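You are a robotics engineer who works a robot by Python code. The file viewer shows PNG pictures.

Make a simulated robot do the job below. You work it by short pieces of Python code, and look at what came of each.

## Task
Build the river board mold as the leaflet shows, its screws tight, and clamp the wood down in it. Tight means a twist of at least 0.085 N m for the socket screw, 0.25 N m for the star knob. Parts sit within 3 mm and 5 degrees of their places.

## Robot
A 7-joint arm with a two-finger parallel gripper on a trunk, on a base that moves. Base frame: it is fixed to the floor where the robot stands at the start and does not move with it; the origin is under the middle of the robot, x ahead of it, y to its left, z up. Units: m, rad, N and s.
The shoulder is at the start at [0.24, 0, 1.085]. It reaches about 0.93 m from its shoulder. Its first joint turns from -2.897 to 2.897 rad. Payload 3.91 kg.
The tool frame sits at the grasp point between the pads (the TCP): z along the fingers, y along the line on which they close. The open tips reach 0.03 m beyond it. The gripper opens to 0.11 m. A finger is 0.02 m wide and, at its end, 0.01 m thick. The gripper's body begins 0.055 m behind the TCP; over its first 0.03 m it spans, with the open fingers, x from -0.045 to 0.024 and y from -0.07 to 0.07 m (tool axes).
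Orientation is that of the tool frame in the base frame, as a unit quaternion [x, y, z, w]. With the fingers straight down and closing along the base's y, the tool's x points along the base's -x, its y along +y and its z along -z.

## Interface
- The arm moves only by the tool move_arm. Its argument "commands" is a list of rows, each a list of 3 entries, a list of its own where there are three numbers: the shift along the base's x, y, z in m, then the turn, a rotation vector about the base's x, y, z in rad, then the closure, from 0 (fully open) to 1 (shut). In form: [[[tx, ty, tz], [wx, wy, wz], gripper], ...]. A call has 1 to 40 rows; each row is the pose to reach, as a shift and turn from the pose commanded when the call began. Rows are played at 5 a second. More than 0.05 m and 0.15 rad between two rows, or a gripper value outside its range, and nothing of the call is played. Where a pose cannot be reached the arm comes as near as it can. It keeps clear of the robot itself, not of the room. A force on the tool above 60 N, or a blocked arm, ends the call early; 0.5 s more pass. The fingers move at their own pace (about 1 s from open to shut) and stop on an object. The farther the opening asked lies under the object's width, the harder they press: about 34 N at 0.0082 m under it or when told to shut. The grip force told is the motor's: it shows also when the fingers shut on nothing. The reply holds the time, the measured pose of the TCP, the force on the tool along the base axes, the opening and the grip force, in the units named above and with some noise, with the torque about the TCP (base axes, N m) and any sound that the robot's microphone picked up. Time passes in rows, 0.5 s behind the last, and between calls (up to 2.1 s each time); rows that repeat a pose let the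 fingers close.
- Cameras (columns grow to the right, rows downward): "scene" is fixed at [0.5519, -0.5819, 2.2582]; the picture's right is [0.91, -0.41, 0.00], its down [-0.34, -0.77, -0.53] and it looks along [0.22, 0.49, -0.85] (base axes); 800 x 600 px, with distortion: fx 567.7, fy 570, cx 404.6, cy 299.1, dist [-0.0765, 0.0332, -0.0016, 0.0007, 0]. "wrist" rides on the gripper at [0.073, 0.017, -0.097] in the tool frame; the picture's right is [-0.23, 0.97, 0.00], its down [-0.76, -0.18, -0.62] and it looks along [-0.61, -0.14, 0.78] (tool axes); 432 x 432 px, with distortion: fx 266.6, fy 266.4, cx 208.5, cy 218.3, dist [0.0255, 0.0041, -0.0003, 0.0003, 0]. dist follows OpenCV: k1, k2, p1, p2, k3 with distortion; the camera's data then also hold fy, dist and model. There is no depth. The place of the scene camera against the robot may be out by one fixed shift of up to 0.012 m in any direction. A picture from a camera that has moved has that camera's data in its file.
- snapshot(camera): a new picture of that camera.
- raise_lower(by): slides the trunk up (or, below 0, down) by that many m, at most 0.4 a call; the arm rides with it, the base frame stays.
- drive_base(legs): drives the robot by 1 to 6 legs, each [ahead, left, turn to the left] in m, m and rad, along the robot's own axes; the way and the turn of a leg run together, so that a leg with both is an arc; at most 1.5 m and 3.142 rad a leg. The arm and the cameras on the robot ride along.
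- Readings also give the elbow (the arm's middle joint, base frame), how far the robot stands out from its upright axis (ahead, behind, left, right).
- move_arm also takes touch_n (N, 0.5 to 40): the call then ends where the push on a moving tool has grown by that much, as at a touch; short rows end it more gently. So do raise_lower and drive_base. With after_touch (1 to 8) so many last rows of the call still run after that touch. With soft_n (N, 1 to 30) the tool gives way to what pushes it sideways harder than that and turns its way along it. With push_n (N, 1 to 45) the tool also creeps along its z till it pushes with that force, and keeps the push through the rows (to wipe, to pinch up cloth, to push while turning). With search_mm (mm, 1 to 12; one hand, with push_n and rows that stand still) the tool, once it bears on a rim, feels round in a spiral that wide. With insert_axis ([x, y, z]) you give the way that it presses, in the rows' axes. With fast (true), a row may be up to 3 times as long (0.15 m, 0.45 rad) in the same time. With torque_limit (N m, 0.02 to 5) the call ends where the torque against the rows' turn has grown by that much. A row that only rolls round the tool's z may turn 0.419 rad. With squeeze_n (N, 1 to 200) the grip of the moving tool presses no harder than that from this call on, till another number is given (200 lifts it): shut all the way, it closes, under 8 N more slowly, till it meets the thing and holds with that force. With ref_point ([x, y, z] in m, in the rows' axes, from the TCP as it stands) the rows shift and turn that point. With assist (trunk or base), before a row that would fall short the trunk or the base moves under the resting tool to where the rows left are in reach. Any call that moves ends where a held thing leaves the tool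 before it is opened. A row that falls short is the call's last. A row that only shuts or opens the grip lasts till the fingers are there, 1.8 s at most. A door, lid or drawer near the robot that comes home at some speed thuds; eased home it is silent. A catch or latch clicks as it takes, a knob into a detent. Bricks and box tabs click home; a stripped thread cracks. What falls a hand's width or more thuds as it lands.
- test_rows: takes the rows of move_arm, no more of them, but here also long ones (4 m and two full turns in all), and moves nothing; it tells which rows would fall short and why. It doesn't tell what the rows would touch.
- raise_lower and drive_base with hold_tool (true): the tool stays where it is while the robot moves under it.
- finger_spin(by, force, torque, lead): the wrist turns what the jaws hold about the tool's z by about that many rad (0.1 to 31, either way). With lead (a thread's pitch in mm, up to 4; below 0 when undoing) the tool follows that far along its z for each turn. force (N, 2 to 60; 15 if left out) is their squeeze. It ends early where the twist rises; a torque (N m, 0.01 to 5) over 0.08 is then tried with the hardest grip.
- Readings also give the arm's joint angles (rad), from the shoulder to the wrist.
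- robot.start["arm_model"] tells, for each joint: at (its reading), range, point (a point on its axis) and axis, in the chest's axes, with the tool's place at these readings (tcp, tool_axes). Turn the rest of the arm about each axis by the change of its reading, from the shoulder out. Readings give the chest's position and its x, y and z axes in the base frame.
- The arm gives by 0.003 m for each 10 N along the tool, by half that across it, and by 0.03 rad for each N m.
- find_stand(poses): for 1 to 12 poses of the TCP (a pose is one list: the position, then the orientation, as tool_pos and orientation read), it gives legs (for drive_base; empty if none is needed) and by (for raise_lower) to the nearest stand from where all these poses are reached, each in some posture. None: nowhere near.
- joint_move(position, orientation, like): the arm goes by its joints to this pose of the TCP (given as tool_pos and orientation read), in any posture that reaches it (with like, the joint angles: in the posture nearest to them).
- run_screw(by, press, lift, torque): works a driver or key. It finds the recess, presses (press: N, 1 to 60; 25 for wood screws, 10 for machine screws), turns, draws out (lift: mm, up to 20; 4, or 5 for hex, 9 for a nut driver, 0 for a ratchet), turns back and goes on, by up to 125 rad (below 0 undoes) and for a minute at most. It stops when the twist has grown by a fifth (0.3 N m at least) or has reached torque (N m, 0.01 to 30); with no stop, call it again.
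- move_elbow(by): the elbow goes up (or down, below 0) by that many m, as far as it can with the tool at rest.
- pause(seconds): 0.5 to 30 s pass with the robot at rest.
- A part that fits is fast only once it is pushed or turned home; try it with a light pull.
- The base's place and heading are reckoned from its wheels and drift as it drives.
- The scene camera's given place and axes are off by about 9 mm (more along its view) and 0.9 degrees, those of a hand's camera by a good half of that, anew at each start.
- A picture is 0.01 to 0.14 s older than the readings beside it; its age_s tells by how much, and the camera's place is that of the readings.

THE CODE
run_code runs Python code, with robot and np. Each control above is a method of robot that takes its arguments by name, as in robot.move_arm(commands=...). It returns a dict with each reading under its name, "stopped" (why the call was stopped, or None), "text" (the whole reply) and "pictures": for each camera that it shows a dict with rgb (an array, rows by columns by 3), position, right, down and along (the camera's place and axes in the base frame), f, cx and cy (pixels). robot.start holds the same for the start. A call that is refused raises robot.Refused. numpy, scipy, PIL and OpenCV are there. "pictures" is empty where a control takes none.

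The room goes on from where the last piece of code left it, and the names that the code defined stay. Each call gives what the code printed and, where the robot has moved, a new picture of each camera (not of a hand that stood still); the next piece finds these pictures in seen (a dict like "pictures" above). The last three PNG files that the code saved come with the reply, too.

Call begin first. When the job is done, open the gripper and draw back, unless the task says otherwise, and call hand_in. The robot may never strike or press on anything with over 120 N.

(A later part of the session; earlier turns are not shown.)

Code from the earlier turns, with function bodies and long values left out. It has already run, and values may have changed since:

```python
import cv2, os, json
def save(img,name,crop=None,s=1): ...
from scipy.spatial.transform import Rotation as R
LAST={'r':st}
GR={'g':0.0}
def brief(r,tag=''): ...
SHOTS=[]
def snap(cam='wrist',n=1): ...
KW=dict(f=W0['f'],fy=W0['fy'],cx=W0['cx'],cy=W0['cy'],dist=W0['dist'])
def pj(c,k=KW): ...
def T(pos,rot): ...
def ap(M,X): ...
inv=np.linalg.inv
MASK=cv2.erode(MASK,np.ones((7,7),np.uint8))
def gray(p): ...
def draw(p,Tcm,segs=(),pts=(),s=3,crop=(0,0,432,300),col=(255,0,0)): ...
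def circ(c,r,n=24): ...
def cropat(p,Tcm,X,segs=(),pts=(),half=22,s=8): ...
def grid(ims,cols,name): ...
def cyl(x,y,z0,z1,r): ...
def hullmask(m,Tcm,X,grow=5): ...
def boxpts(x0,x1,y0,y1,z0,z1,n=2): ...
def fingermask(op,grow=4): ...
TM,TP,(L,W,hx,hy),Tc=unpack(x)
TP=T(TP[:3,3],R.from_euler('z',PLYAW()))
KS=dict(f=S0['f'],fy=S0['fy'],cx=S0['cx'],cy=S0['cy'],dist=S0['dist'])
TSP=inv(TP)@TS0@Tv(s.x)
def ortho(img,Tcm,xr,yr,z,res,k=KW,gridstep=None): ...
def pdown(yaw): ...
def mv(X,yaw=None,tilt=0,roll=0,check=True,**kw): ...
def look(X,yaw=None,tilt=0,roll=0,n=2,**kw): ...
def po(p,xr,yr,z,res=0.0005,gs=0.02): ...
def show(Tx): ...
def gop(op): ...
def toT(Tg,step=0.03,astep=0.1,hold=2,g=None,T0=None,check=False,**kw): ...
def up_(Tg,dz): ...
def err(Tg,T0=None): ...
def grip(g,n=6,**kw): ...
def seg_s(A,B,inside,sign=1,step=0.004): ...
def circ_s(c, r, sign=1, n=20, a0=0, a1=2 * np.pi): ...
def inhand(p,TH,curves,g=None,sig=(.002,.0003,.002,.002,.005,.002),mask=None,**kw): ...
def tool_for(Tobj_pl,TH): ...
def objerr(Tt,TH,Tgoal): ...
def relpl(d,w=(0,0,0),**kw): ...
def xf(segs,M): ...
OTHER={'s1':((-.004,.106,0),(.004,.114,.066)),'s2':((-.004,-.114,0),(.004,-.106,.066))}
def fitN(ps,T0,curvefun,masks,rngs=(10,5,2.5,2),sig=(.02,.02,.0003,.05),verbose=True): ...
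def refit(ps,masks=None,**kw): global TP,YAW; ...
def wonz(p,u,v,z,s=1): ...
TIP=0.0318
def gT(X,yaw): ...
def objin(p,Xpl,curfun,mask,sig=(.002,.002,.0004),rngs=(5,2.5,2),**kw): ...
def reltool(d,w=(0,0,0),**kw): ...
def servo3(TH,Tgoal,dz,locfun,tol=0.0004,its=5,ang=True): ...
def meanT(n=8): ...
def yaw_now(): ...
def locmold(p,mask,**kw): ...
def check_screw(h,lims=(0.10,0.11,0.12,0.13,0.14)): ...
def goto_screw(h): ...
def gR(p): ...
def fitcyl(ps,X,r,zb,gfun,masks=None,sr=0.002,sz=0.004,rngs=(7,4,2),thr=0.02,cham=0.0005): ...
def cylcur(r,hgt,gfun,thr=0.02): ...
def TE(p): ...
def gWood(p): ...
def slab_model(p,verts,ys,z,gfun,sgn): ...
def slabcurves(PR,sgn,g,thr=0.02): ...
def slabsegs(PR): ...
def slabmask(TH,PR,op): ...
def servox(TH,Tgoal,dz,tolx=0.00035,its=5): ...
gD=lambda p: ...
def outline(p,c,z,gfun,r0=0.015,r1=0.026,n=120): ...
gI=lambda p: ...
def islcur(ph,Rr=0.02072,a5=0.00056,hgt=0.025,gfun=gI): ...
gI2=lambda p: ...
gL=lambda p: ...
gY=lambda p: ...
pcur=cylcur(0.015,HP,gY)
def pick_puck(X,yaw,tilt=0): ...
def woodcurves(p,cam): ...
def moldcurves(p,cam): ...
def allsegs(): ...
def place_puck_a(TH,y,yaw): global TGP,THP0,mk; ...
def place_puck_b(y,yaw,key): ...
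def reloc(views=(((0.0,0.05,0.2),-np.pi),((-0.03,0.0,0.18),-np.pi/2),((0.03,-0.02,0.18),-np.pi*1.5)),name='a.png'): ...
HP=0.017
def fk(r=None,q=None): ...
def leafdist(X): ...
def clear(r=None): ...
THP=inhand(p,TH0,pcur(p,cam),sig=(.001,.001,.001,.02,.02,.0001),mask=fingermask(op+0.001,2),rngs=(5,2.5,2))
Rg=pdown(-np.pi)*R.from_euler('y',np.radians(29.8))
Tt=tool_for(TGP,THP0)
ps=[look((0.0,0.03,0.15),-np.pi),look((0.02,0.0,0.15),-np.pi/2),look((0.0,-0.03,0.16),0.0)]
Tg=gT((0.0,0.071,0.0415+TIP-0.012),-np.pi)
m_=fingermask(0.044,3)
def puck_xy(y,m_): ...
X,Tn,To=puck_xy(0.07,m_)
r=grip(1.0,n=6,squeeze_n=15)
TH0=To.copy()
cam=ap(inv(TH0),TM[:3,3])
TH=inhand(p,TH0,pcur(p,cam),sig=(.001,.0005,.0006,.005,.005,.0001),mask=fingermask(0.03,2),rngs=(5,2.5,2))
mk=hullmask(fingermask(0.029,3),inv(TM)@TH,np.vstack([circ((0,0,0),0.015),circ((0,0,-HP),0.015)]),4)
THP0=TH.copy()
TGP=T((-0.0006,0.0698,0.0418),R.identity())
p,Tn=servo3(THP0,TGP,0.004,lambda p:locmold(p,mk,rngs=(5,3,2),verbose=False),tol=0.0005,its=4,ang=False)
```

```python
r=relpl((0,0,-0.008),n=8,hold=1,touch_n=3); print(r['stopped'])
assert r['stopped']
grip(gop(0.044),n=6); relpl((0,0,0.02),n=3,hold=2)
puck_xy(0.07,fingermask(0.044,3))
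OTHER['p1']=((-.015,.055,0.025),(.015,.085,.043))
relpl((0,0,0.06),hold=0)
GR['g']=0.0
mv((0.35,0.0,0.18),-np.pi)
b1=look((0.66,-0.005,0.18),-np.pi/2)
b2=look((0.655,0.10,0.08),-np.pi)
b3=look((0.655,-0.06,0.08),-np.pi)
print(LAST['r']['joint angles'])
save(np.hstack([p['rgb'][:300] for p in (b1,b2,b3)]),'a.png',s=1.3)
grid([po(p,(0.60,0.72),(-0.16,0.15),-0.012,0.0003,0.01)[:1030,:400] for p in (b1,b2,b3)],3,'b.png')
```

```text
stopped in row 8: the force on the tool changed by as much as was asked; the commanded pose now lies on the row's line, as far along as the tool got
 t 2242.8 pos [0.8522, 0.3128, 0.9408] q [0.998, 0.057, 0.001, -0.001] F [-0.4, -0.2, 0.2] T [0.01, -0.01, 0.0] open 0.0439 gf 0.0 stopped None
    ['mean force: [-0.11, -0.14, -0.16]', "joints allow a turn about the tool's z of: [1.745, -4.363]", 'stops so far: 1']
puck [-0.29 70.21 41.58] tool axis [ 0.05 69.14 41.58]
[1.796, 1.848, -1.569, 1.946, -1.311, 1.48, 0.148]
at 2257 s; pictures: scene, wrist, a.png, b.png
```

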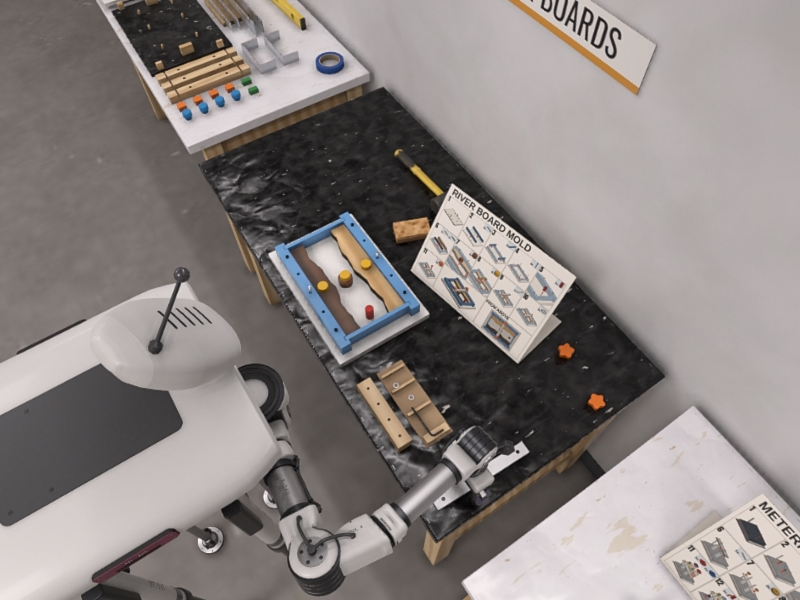

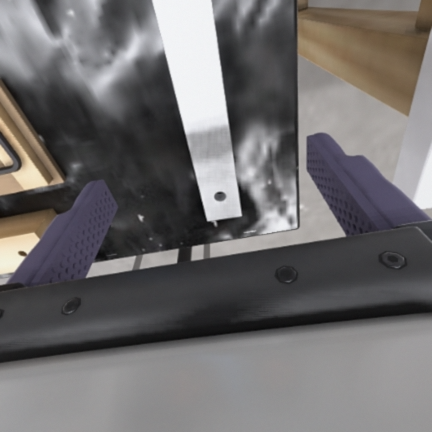

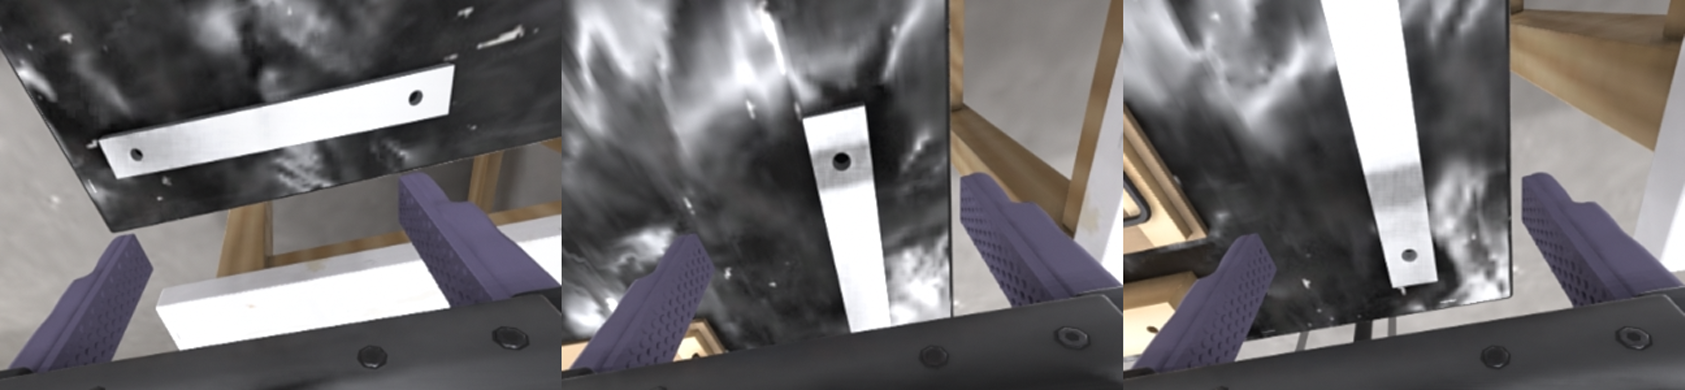

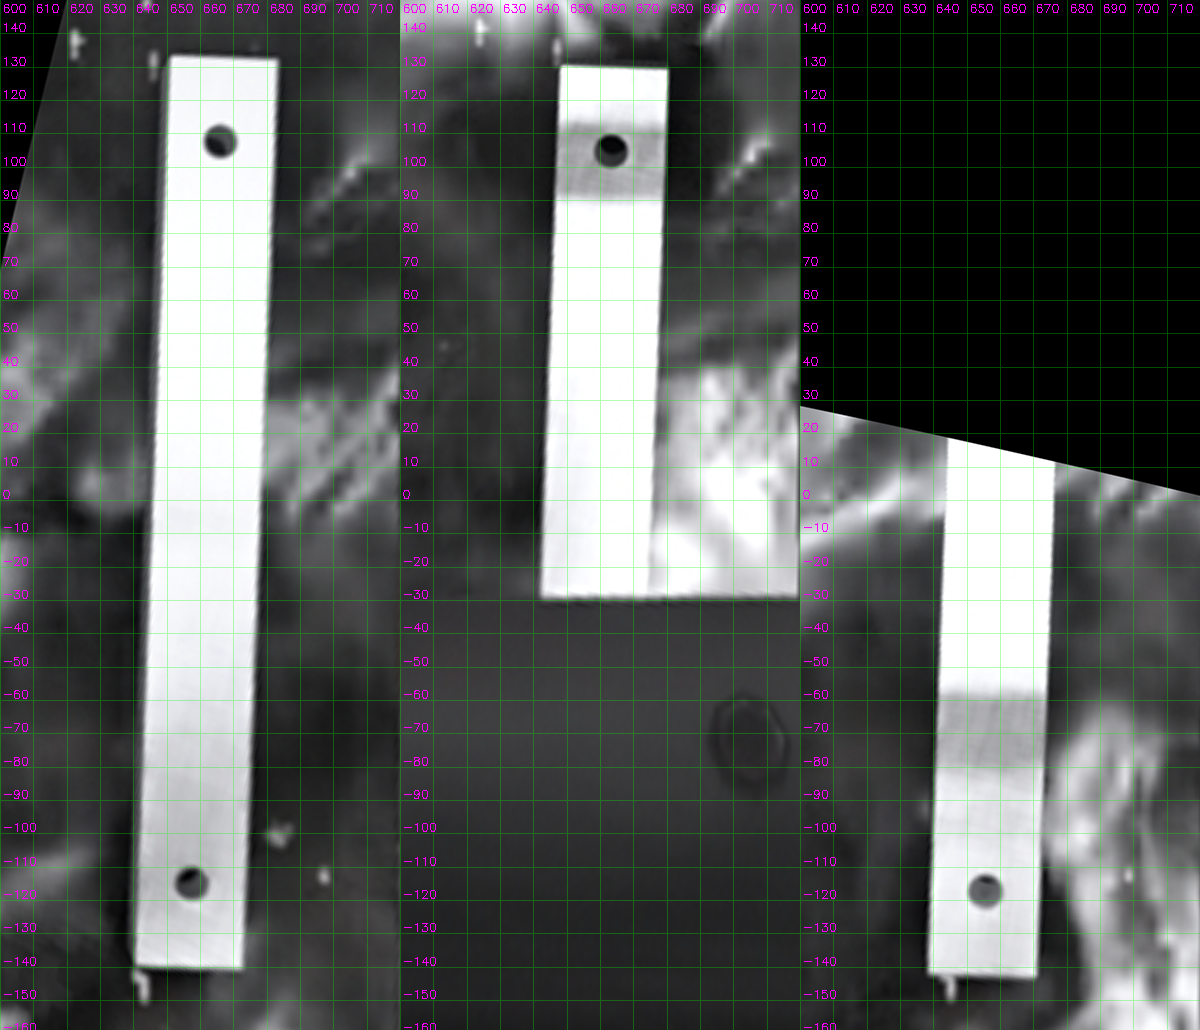

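```python
def barcurves(p,cam,Wb=0.032,Lb=0.27,rh=0.005):
    g=gray(p); out=[seg_s((s*Wb/2,-Lb/2+.003,0),(s*Wb/2,Lb/2-.003,0),(-s,0,0),1,0.004) for s in(-1,1)]
    out+=[seg_s((-Wb/2+.003,s*Lb/2,0),(Wb/2-.003,s*Lb/2,0),(0,-s,0),1,0.002) for s in(-1,1)]
    out+=[circ_s((0,s*0.11,0),rh,-1,16) for s in(-1,1)]
    for c_ in out: c_['g']=g;c_['thr']=0.04
    return out
def barsegs(Wb=0.032,Lb=0.27,H_=0.01):
    c=[(-Wb/2,-Lb/2),(Wb/2,-Lb/2),(Wb/2,Lb/2),(-Wb/2,Lb/2)]
    return [[(*c[i],0),(*c[(i+1)%4],0)] for i in range(4)]+[circ((0,s*.11,0),.005) for s in(-1,1)]
TB0=TP@T((0.659,-0.005,-0.010),R.from_euler('z',np.radians(-2.2)))
for Wb,Lb in((0.032,0.27),(0.0315,0.27),(0.032,0.271),(0.031,0.269)):
    TB=fitN([b1,b2,b3],TB0,lambda p,cam:barcurves(p,cam,Wb,Lb),[MASK]*3,rngs=(7,4,2.5,2),sig=(.005,.005,.003,.03)); show(TB)
TB=fitN([b1,b2,b3],TB0,barcurves,[MASK]*3,rngs=(7,4,2.5,2),sig=(.005,.005,.003,.03))
grid([cropat(p,inv(p['Tt']@TM)@TB,(0,y,0),barsegs(),half=40,s=5) for p,y in((b1,.11),(b1,-.11),(b2,.11),(b3,-.11))],4,'a.png')
```

```text
fitN n [190, 101, 104] cost 21.3 shift mm [0.92 0.76 1.45] yaw 0.03 sd [0.27 0.3  0.34] 0.05
[659.95  -4.27  -8.55] [ 0.    0.   -2.17]
fitN n [188, 98, 103] cost 32.9 shift mm [0.95 1.17 2.33] yaw 0.03 sd [0.27 0.3  0.34] 0.05
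[660.    -3.87  -7.67] [ 0.    0.   -2.17]
fitN n [190, 101, 104] cost 37.8 shift mm [0.95 0.44 0.66] yaw 0.03 sd [0.27 0.3  0.34] 0.05
[659.97  -4.6   -9.34] [ 0.    0.   -2.17]
fitN n [186, 98, 101] cost 61.5 shift mm [0.96 1.89 3.98] yaw 0.02 sd [0.27 0.3  0.34] 0.05
[660.03  -3.15  -6.02] [ 0.    0.   -2.18]
fitN n [190, 101, 104] cost 21.3 shift mm [0.92 0.76 1.45] yaw 0.03 sd [0.27 0.3  0.34] 0.05
at 2257 s; pictures: a.png
```

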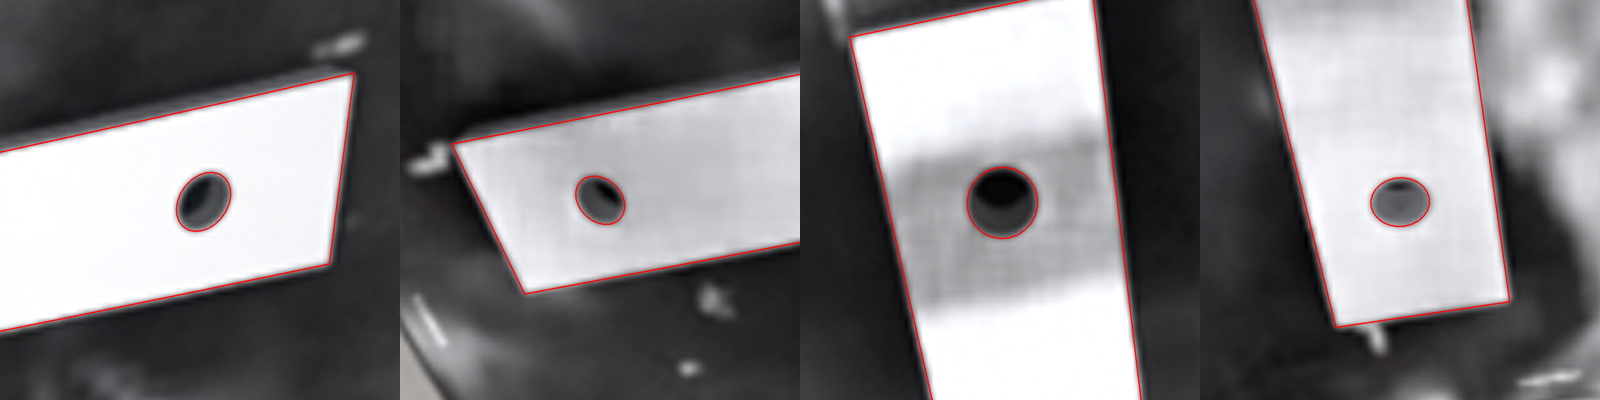

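```python
MB=inv(TP)@TB; yB=np.arctan2(MB[1,0],MB[0,0])
Tg=gT((MB[0,3],MB[1,3],-0.018+TIP),-np.pi+yB)
toT(up_(Tg,0.06),g=gop(0.056),hold=5); err(up_(Tg,0.06))
m_=fingermask(0.056,3)
p=snap(n=3); ph_=p
TH=inhand(p,inv(TE(p))@TB,barcurves(p,None),sig=(.002,.002,.0004,.001,.001,.005),mask=m_); print(TH.round(4))
TBn=TE(p)@TH; show(TBn)
r=toT(Tg,step=0.012,hold=3,touch_n=4); err(Tg)
p=snap(n=3)
TH0=inhand(p,inv(TE(p))@TBn,barcurves(p,None),sig=(.002,.0001,.001,.001,.001,.005),mask=m_); print(TH0.round(4))
save(np.hstack([draw(ph_,inv(TM)@TH,barsegs(),s=2),draw(p,inv(TM)@TH0,barsegs(),s=2)]),'a.png')
```

```text
err mm [-0.08 -0.21 -0.38] deg [ 0.06 -0.01 -0.02]
inhand n [46, 45, 0, 0, 0, 0] cost 4.1 x(1e-3) [ 0.16 -0.   -0.18 -0.07 -0.02 -0.7 ] sd [0.07 2.   0.34 1.   1.   1.08]
[[-0.0004  1.      0.0013  0.0001]
 [ 1.      0.0004  0.0001  0.0002]
 [ 0.0001  0.0013 -1.      0.0822]
 [ 0.      0.      0.      1.    ]]
[660.11  -4.28  -8.73] [-0.   -0.   -2.21]
err mm [0.65 1.16 0.07] deg [0.05 0.11 0.08]
inhand n [32, 31, 0, 0, 0, 0] cost 5.1 x(1e-3) [-0.1  -0.   -0.35 -0.24 -0.01  2.99] sd [0.06 0.1  0.29 0.99 1.   1.09]
[[ 0.0009  1.      0.0011 -0.0012]
 [ 1.     -0.0008 -0.002  -0.0005]
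 [-0.002   0.0011 -1.      0.0229]
 [ 0.      0.      0.      1.    ]]
at 2263 s; pictures: scene, wrist, a.png
```

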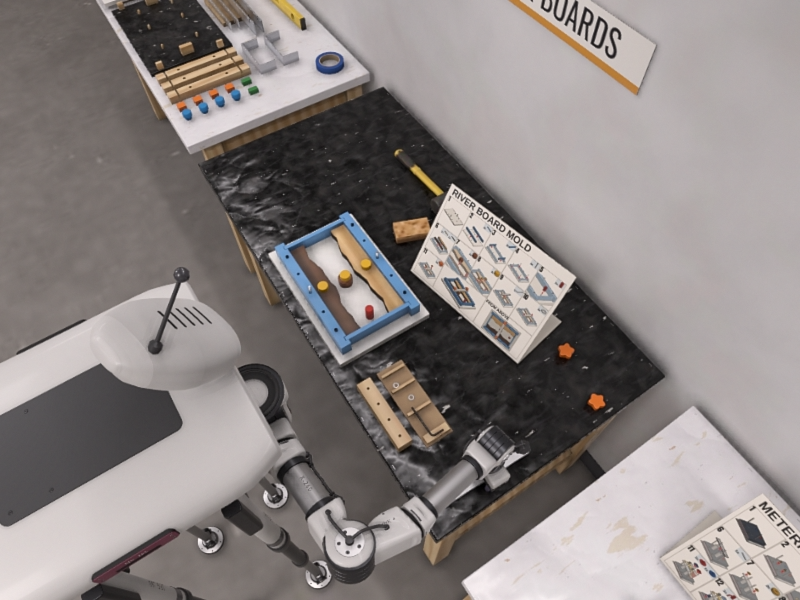

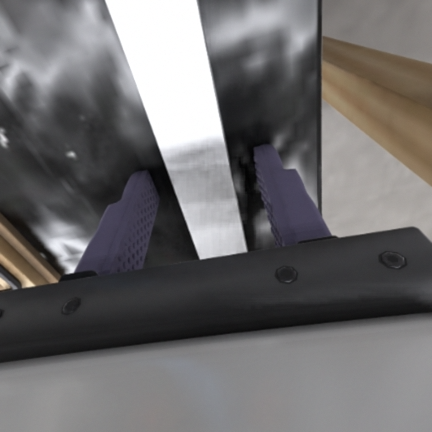

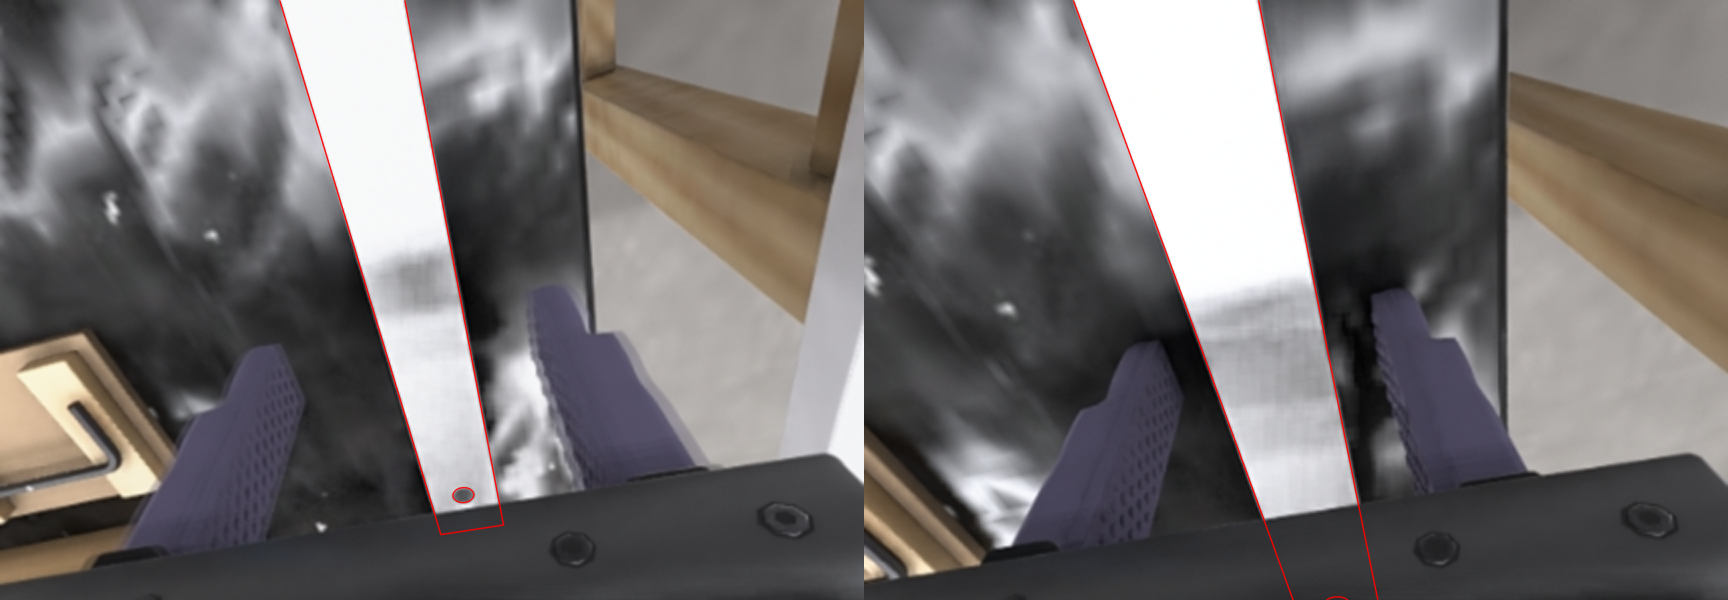

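```python
def speck(p,Tt,X0,rad=0.004):
    Tc=inv(Tt@TM)@TP; im=ortho(p['rgb'],Tc,(X0[0]-rad,X0[0]+rad),(X0[1]-rad,X0[1]+rad),-0.02,0.0001,KW,None).astype(float).mean(2)
    w=np.clip(im-(im.max()+np.median(im))/2,0,None); v,u=np.indices(im.shape); return np.array([X0[0]-rad+(w*u).sum()/w.sum()*0.0001,X0[1]+rad-(w*v).sum()/w.sum()*0.0001])
X0=wonz(ph_,211,235,-0.02,s=2); print(X0)
for nm,q,Tt in(('b1',b1,b1['Tt']),('b2',b2,b2['Tt']),('b3',b3,b3['Tt']),('hover',ph_,TB@inv(TH)),('grasp',p,TB@inv(TH0))): print(nm,(speck(q,Tt,X0)*1000).round(2))
```

```text
[ 0.5948  0.024  -0.02  ]
b1 [594.84  24.8 ]
b2 [595.24  25.35]
b3 [594.95  24.38]
hover [594.95  24.  ]
grasp [594.68  24.84]
at 2263 s; pictures: none, as the robot has not moved
```

```python
r=relpl((0,0,-0.0005),hold=1,touch_n=3)
r=grip(1.0,n=7,squeeze_n=200); op=r['opening']
pg=snap(n=3); print('speck after grip',(speck(pg,TB@inv(TH0),X0)*1000).round(2))
THg=inhand(pg,TH0,barcurves(pg,None),sig=(.002,.0001,.001,.001,.001,.005),mask=fingermask(op+0.001,2))
print('speck after grip',(speck(pg,TB@inv(THg),X0)*1000).round(2))
r=relpl((0,0,0.015),n=4,hold=2); brief(r)
r=relpl((0,0,0.06),n=4,hold=3); brief(r)
p=snap(n=3)
THB=inhand(p,THg,barcurves(p,None),sig=(.001,.0001,.0005,.01,.001,.005),mask=fingermask(op+0.001,2)); print(THB.round(4))
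save(draw(p,inv(TM)@THB,barsegs(),s=2),'a.png')
```

```text
t 2265.5 pos [0.8573, -0.3516, 0.8929] q [0.999, 0.039, 0.001, -0.001] F [-0.1, -0.2, 0.9] T [0.02, -0.02, 0.03] open 0.0315 gf 34.2 stopped None
    ['mean force: [0.06, 0.15, -0.06]', "joints allow a turn about the tool's z of: [2.793, -3.142]", 'stops so far: 1']
speck after grip [594.8   24.87]
inhand n [23, 14, 0, 0, 0, 0] cost 4.6 x(1e-3) [ 0.32  0.   -0.57 -0.21 -0.01 -0.57] sd [0.08 0.1  0.27 1.   1.   1.27]
speck after grip [594.09  24.67]
 t 2266.8 pos [0.8574, -0.3519, 0.9079] q [0.999, 0.038, 0.0, -0.001] F [0.0, 0.2, -2.4] T [-0.01, -0.04, 0.01] open 0.0315 gf 33.9 stopped None
    ['mean force: [-0.6, 0.03, -2.05]', "joints allow a turn about the tool's z of: [2.618, -3.142]", 'stops so far: 1']
 t 2268.3 pos [0.8557, -0.351, 0.9665] q [0.999, 0.039, 0.0, -0.001] F [0.2, -1.2, -3.0] T [-0.02, -0.02, -0.01] open 0.0315 gf 33.9 stopped None
    ['mean force: [-0.29, -0.09, -2.63]', "joints allow a turn about the tool's z of: [1.222, -3.142]", 'stops so far: 1']
inhand n [23, 14, 0, 0, 0, 0] cost 7.4 x(1e-3) [ 0.18  0.    0.57 -6.37  0.05  1.97] sd [0.1  0.1  0.33 6.44 1.   1.88]
[[ 0.0023  1.      0.0077 -0.0012]
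 [ 1.     -0.0022 -0.002   0.    ]
 [-0.002   0.0077 -1.      0.0229]
 [ 0.      0.      0.      1.    ]]
at 2268 s; pictures: scene, wrist, a.png
```

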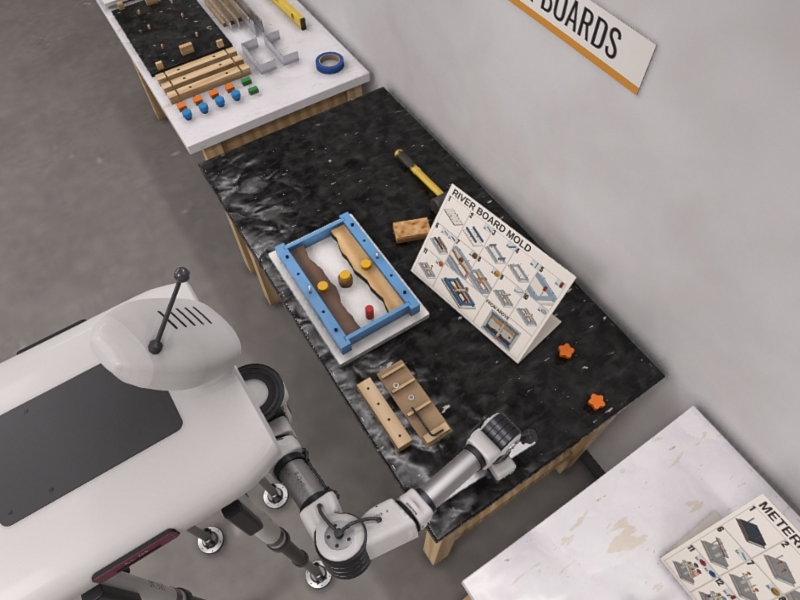

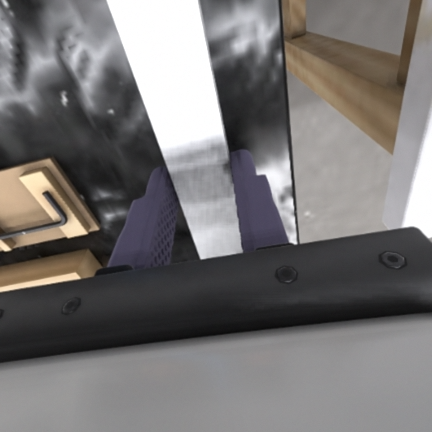

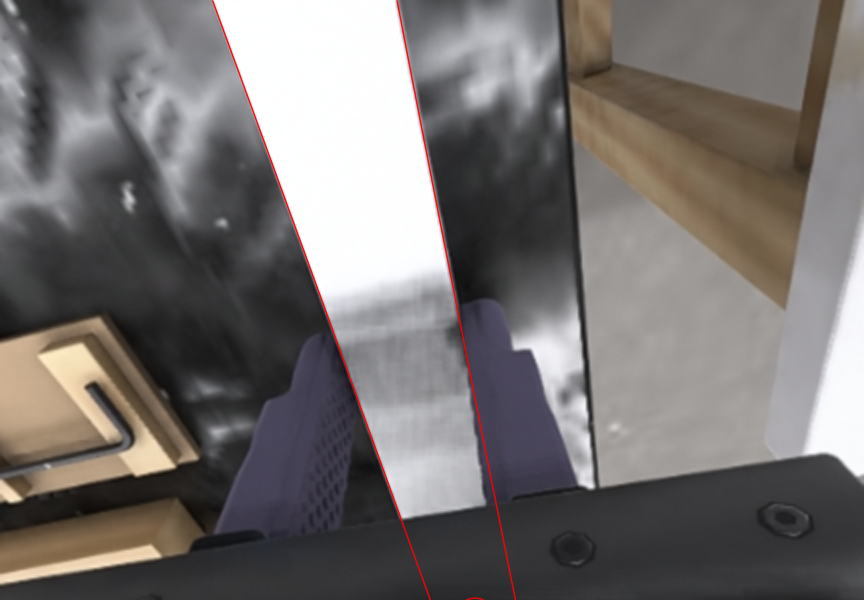

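```python
THB0=THB.copy(); THB0[:3,:3]=(R.from_matrix(THB[:3,:3])*R.from_rotvec(0.5*(R.from_matrix(THB[:3,:3]).inv()*R.from_matrix(THg[:3,:3])).as_rotvec())).as_matrix(); THB0[:3,3]=(-0.0012,-0.0001,0.023); print(THB0.round(4))
TGB=T((0,0,0.0535),R.identity()); Tt=tool_for(TGB,THB0)
mv((0.62,0.0,0.15),-np.pi); mv((0.3,0.0,0.15),-np.pi)
toT(up_(Tt,0.075),check=True,hold=3)
mk=hullmask(fingermask(0.032,3),inv(TM)@THB0,boxpts(-.016,.016,-.1,.1,-.012,0,2),4)
p=snap(n=3); Tn=locmold(p,mk); objerr(Tn,THB0,up_(TGB,0.075)); objerr(inv(TP)@TE(p),THB0,up_(TGB,0.075))
im0=draw(p,inv(TP@Tn@TM)@TP,allsegs()+xf(barsegs(),Tn@THB0),s=2)
toT(up_(Tt,0.031),hold=3,step=0.015,touch_n=4)
p=snap(n=3); Tn=locmold(p,mk); objerr(Tn,THB0,up_(TGB,0.031)); objerr(inv(TP)@TE(p),THB0,up_(TGB,0.031))
save(np.hstack([im0,draw(p,inv(TP@Tn@TM)@TP,allsegs()+xf(barsegs(),Tn@THB0),s=2)]),'a.png')
```

```text
[[ 0.0013  1.      0.0045 -0.0012]
 [ 1.     -0.0013 -0.002  -0.0001]
 [-0.002   0.0045 -1.      0.023 ]
 [ 0.      0.      0.      1.    ]]
locate n [0, 0, 0, 0, 0, 0, 0, 0, 0, 0, 33, 5, 0, 1, 0, 14, 0, 18, 0, 46, 44] cost 29.9 x(1e-3) [ 0.54 -0.3   0.25  2.61  0.96  0.19] sd [0.14 0.21 0.16 0.74 1.06 0.55]
  obj-goal mm [0.58 1.02 0.65] deg [-0.11 -0.02  0.04]
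  obj-goal mm [0.94 0.45 0.9 ] deg [-0.16 -0.17  0.05]
locate n [0, 0, 0, 0, 0, 0, 0, 0, 0, 0, 0, 0, 0, 0, 0, 0, 0, 9, 0, 43, 43] cost 9.1 x(1e-3) [ 0.28  0.17 -0.57 -0.31 -0.3  -0.49] sd [0.11 0.31 0.22 0.87 1.17 0.59]
  obj-goal mm [-0.86  0.2   1.53] deg [0.01 0.22 0.11]
  obj-goal mm [-1.04 -0.06  0.96] deg [0.02 0.24 0.08]
at 2277 s; pictures: scene, wrist, a.png
```

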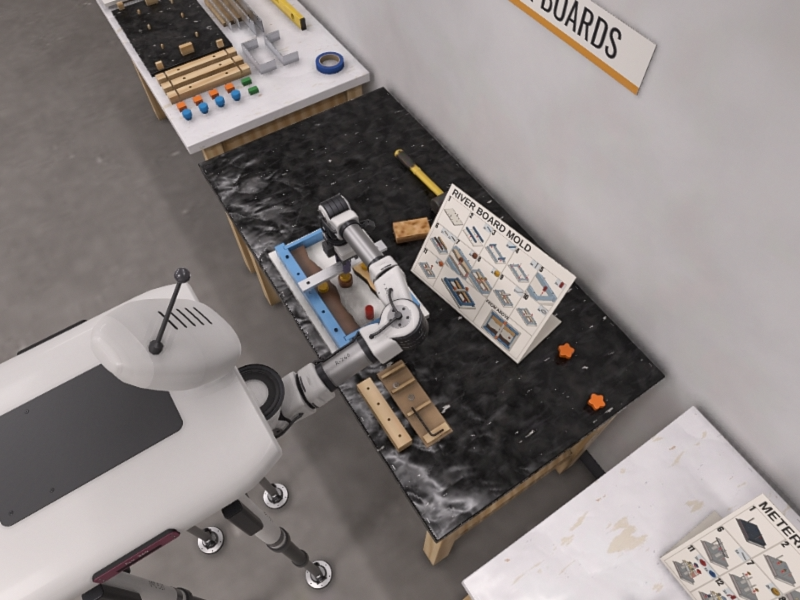

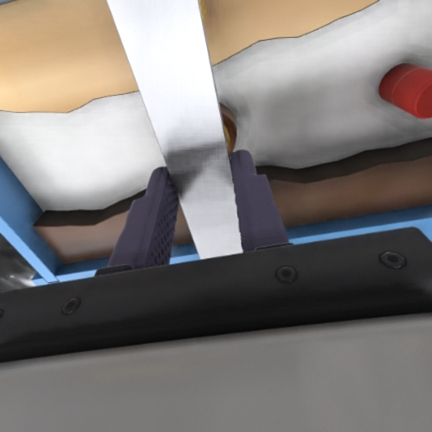

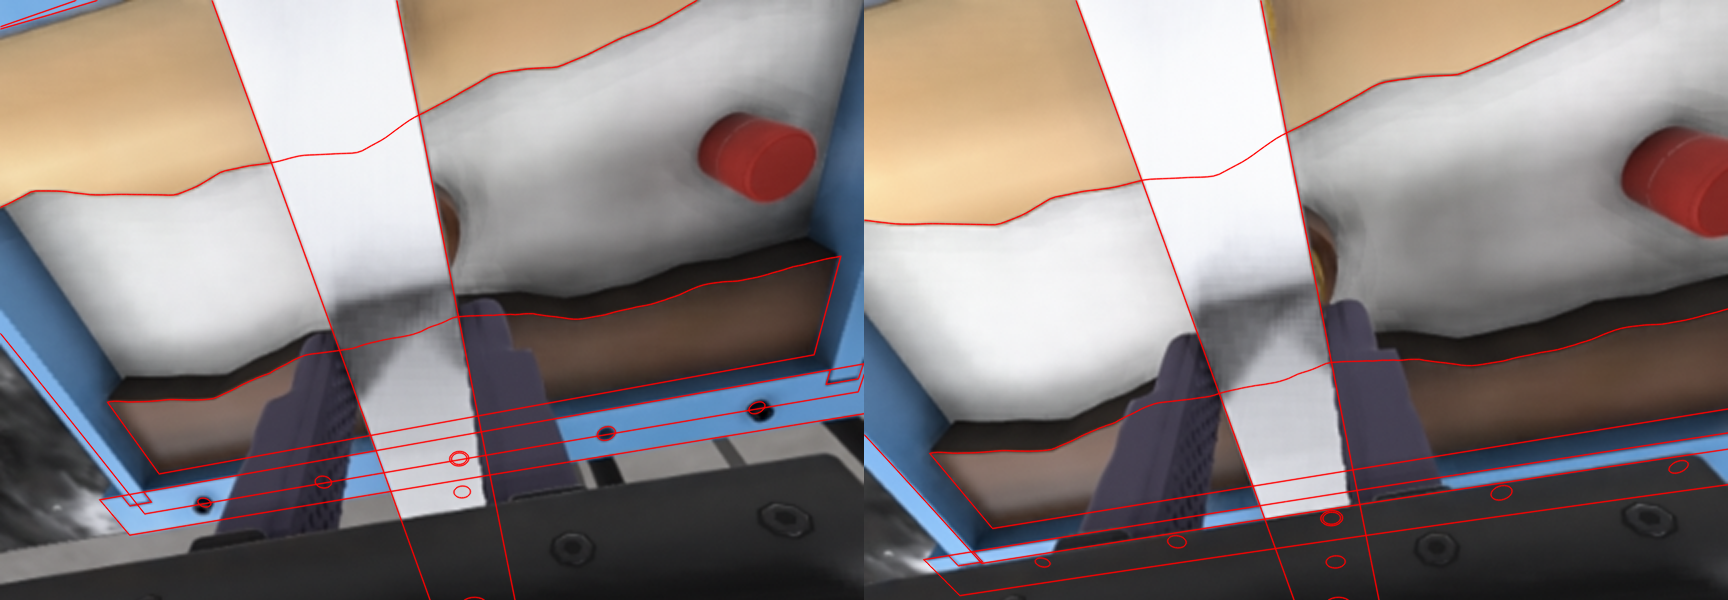

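```python
lb=lambda p:locmold(p,mk,rngs=(5,3,2),verbose=False)
p,Tn=servo3(THB0,TGB,0.031,lb,tol=0.0004,its=5,ang=False)
r=relpl((0,0,-0.014),n=14,hold=1,touch_n=4); brief(r)
p=snap(n=3); Tn=lb(p); objerr(Tn,THB0,TGB)
TH2=inhand(p,THB0,barcurves(p,None),sig=(.001,.0001,.0005,.03,.001,.01),mask=fingermask(0.033,2))
```

```text
obj-goal mm [-0.69  0.24  1.63] deg [0.01 0.24 0.11]
  obj-goal mm [ 0.69  0.51 -0.29] deg [0.08 0.21 0.11]
  obj-goal mm [ 0.02 -0.28 -0.26] deg [0.1  0.25 0.09]
 t 2281.9 pos [0.7845, 0.3058, 0.9702] q [0.998, 0.058, 0.002, -0.003] F [-0.1, -0.4, -2.9] T [0.01, -0.01, -0.05] open 0.0315 gf 34.0 stopped None
    ["joints allow a turn about the tool's z of: [1.396, -4.538]", 'stops so far: 1']
  obj-goal mm [ 0.23 -0.44 16.7 ] deg [0.14 0.19 0.06]
inhand n [21, 13, 0, 0, 0, 0] cost 6.0 x(1e-3) [  0.01  -0.    -0.49 -27.5   -0.04   5.75] sd [0.11 0.1  0.39 8.48 1.   2.3 ]
at 2282 s; pictures: scene, wrist
```

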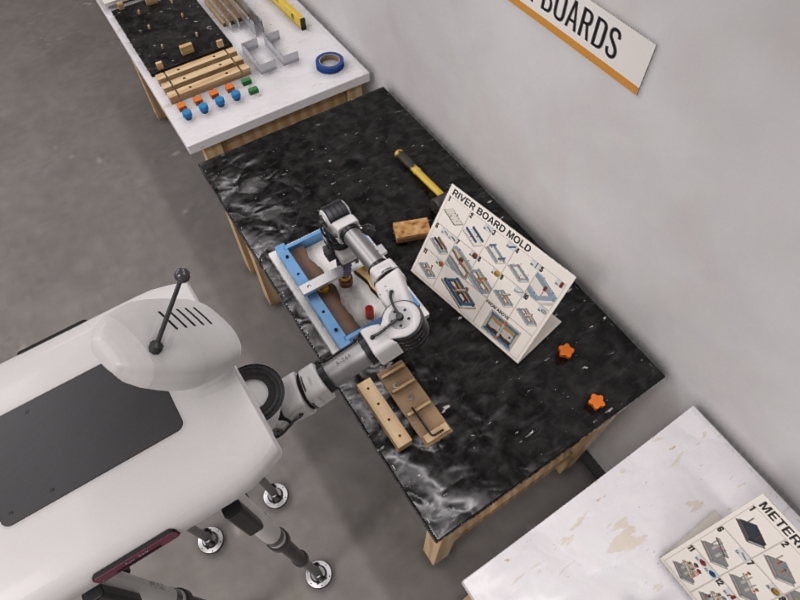

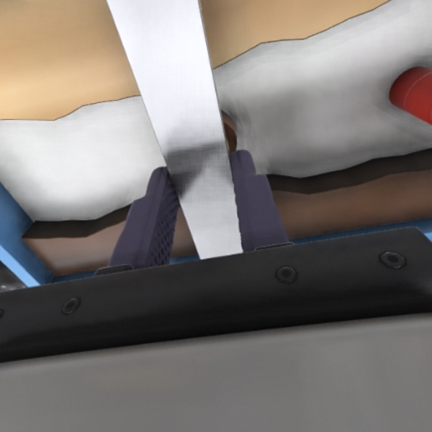

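```python
r=relpl((0,0.0002,-0.012),n=8,hold=1,touch_n=4); brief(r)
if not r['stopped']: r=relpl((0,0,-0.008),n=10,hold=1,touch_n=4); brief(r)
print(meanT(2))
p=snap(n=3); Tn=lb(p); objerr(Tn,THB0,TGB)
sc=snap('scene',3); save(sc['rgb'],'c.png',crop=(260,190,440,370),s=5)
```

```text
t 2284.0 pos [0.7843, 0.3052, 0.9613] q [0.998, 0.059, 0.008, -0.004] F [-0.5, 0.3, -2.6] T [0.02, -0.01, 0.0] open 0.0315 gf 33.5 stopped stopped in row 8: the force on the tool changed by as much as was asked; the commanded pose now lies on the row's line, as far along as the tool got
    ["joints allow a turn about the tool's z of: [1.396, -4.538]", 'stops so far: 1', "stopped in row 8: the force on the tool changed by as much as was asked; the commanded pose now lies on the row's line, as far along as the tool got"]
(array([ 0.02, -0.19, -0.01]), array([-0.83, -0.47, -1.46]))
  obj-goal mm [-0.23  0.22  9.01] deg [0.24 0.04 0.1 ]
at 2285 s; pictures: scene, wrist, c.png
```

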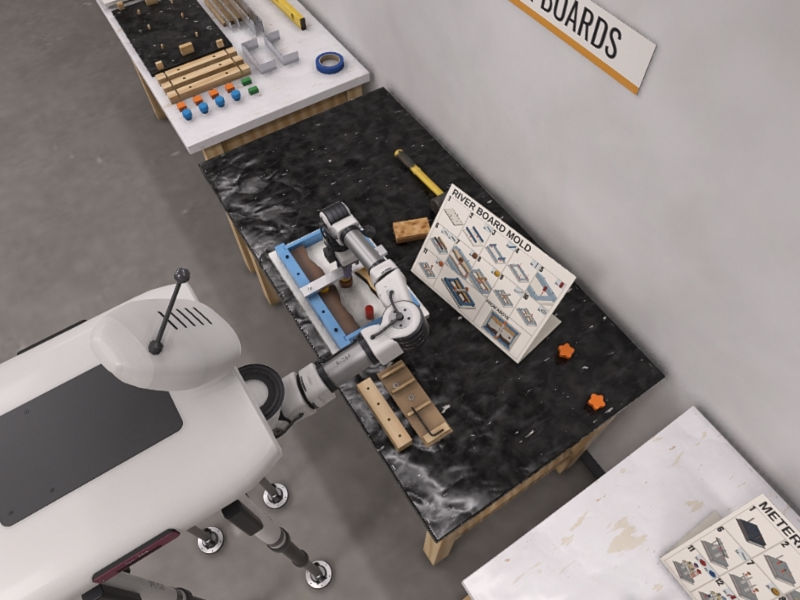

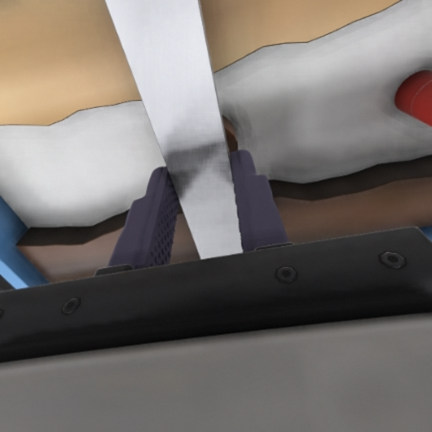

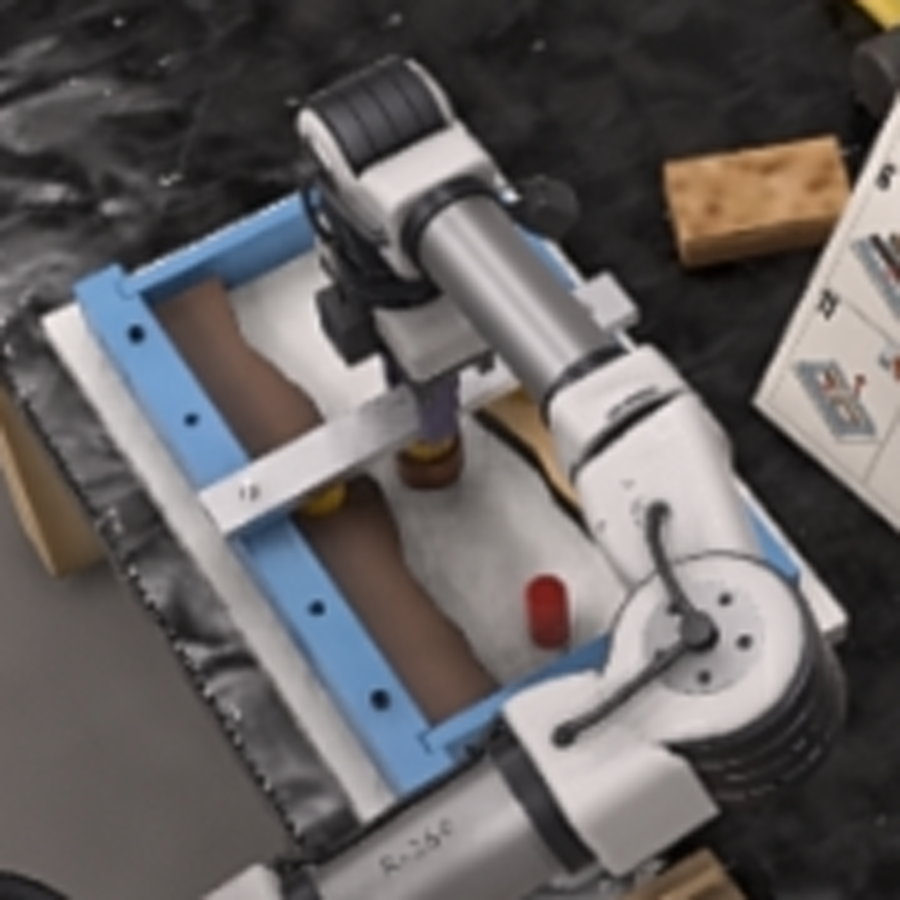

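```python
for q,nm in((p,'now'),(SHOTS[p['id']-1],'at 16.7'),(SHOTS[p['id']-2],'hover')):
    print(nm); TH2=inhand(q,THB0,barcurves(q,None),sig=(.001,.0001,.0005,.2,.001,.02),mask=fingermask(0.033,2),rngs=(6,3,2))
TH2=inhand(p,THB0,barcurves(p,None),sig=(.001,.0001,.0005,.2,.001,.02),mask=fingermask(0.033,2),rngs=(6,3,2),verbose=False)
M=Tn@TH2; print('far hole',ap(M,(0,.11,-.012)),'near hole',ap(M,(0,-.11,-.012)))
def spj(X): return pj(ap(TSP,np.array(X,float)),KS)
im=cv2.resize(sc['rgb'],None,fx=10,fy=10,interpolation=cv2.INTER_CUBIC); save(im,'a.png',crop=(2900,2350,4100,3100))
```

```text
now
inhand n [21, 14, 0, 0, 0, 0] cost 7.6 x(1e-3) [ 0.08 -0.   -0.28 -2.13 -0.02  5.56] sd [0.12 0.1  0.39 8.91 1.   2.43]
at 16.7
inhand n [21, 13, 0, 0, 0, 0] cost 5.5 x(1e-3) [  0.05  -0.    -0.37 -30.94  -0.03   6.62] sd [0.12 0.1  0.4  9.02 1.   2.43]
hover
inhand n [21, 13, 0, 0, 0, 0] cost 5.9 x(1e-3) [  0.01  -0.    -0.47 -32.14  -0.04   6.57] sd [0.12 0.1  0.4  9.09 1.   2.46]
far hole [-0.001   0.1102  0.0505] near hole [ 0.0006 -0.1098  0.05  ]
at 2285 s; pictures: a.png
```

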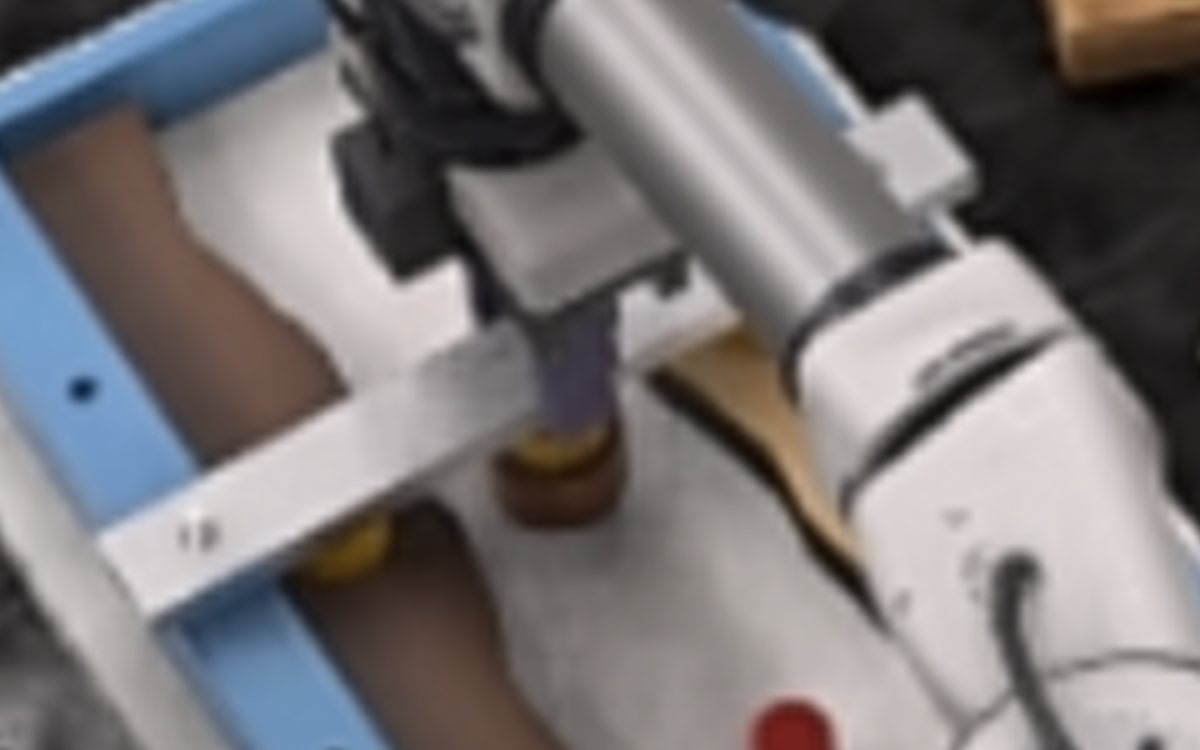

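```python
r=relpl((0,0,0.003),n=2,hold=2); print(meanT(2))
r=relpl((0.0003,0,0),(0,0,-0.005),n=1,hold=3); print(meanT(2))
p=snap(n=3); Tn=lb(p); objerr(Tn,THB0,TGB)
r=relpl((0,0,-0.008),n=10,hold=1,touch_n=2.5); brief(r); print(meanT(2))
p=snap(n=3); Tn=lb(p); objerr(Tn,THB0,TGB)
TH2=inhand(p,THB0,barcurves(p,None),sig=(.001,.0001,.0005,.2,.001,.02),mask=fingermask(0.033,2),rngs=(6,3,2))
```

```text
(array([-0.015,  0.   ,  0.03 ]), array([-0.62, -0.19, -2.61]))
(array([-0.055, -0.025,  0.205]), array([-0.14, -1.63, -2.96]))
  obj-goal mm [ 0.35  0.25 11.37] deg [-0.04 -0.03 -0.07]
 t 2291.6 pos [0.7855, 0.3051, 0.9562] q [0.999, 0.054, 0.001, -0.001] F [0.1, -0.1, -2.2] T [0.01, 0.04, 0.0] open 0.0315 gf 34.9 stopped stopped in row 11: the force on the tool changed by as much as was asked; the commanded pose now lies on the row's line, as far along as the tool got
    ["joints allow a turn about the tool's z of: [1.396, -4.538]", 'stops so far: 1', "stopped in row 11: the force on the tool changed by as much as was asked; the commanded pose now lies on the row's line, as far along as the tool got"]
(array([-0.005,  0.045,  0.015]), array([-0.06, -0.18, -2.26]))
  obj-goal mm [0.63 0.28 3.28] deg [-0.13  0.11 -0.41]
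inhand n [21, 14, 0, 0, 0, 0] cost 7.3 x(1e-3) [ 0.13 -0.   -0.13 -1.96 -0.01  5.93] sd [0.12 0.1  0.39 8.89 1.   2.44]
at 2293 s; pictures: scene, wrist
```

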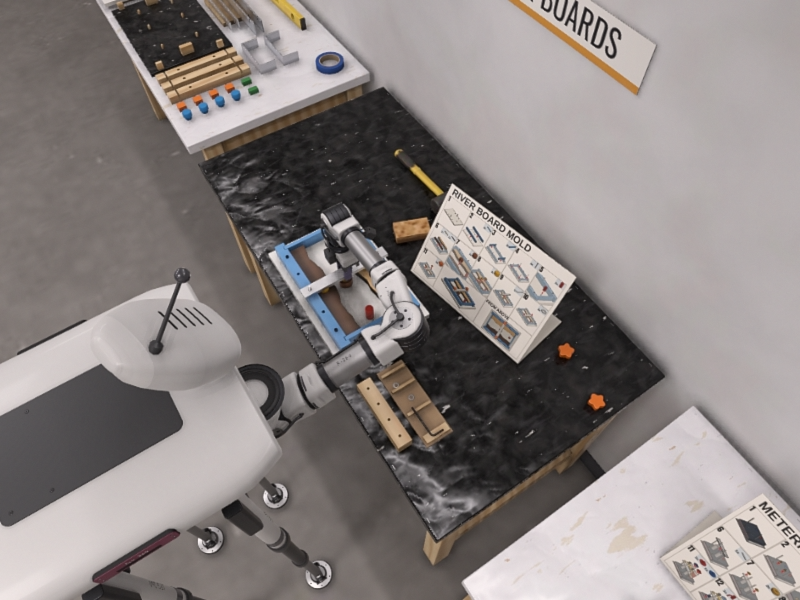

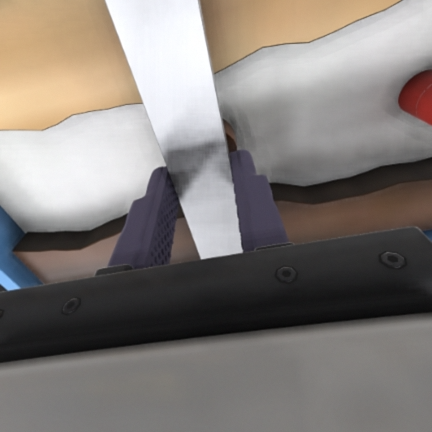

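```python
w=np.array([-0.026,0,0]); lev=np.array([0,0,0.029])
r=relpl(np.cross(w,lev)+np.array([-0.0002,0,0]),w,n=3,hold=3); print(meanT(2))
r=relpl((0,0,-0.006),n=10,hold=1,touch_n=4); brief(r); print(meanT(2))
p=snap(n=3); Tn=lb(p); objerr(Tn,THB0,TGB)
TH2=inhand(p,THB0,barcurves(p,None),sig=(.001,.0001,.0005,.2,.001,.02),mask=fingermask(0.033,2),rngs=(6,3,2))
```

```text
(array([0.01 , 0.005, 0.025]), array([-0.12, -0.02, -2.78]))
 t 2297.1 pos [0.7864, 0.3059, 0.9536] q [0.998, 0.055, -0.012, 0.0] F [-0.4, -0.1, -2.3] T [0.02, 0.04, 0.03] open 0.0315 gf 34.3 stopped stopped in row 8: the force on the tool changed by as much as was asked; the commanded pose now lies on the row's line, as far along as the tool got
    ["joints allow a turn about the tool's z of: [1.571, -4.538]", 'stops so far: 1', "stopped in row 8: the force on the tool changed by as much as was asked; the commanded pose now lies on the row's line, as far along as the tool got"]
(array([-0.005,  0.03 ,  0.03 ]), array([-0.26, -0.2 , -2.12]))
  obj-goal mm [0.5  0.67 0.99] deg [-1.73 -0.   -0.3 ]
inhand n [21, 14, 0, 0, 0, 0] cost 9.2 x(1e-3) [ 0.21  0.    0.18 -6.27  0.01  7.12] sd [0.12 0.1  0.4  8.98 1.   2.48]
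at 2298 s; pictures: scene, wrist
```

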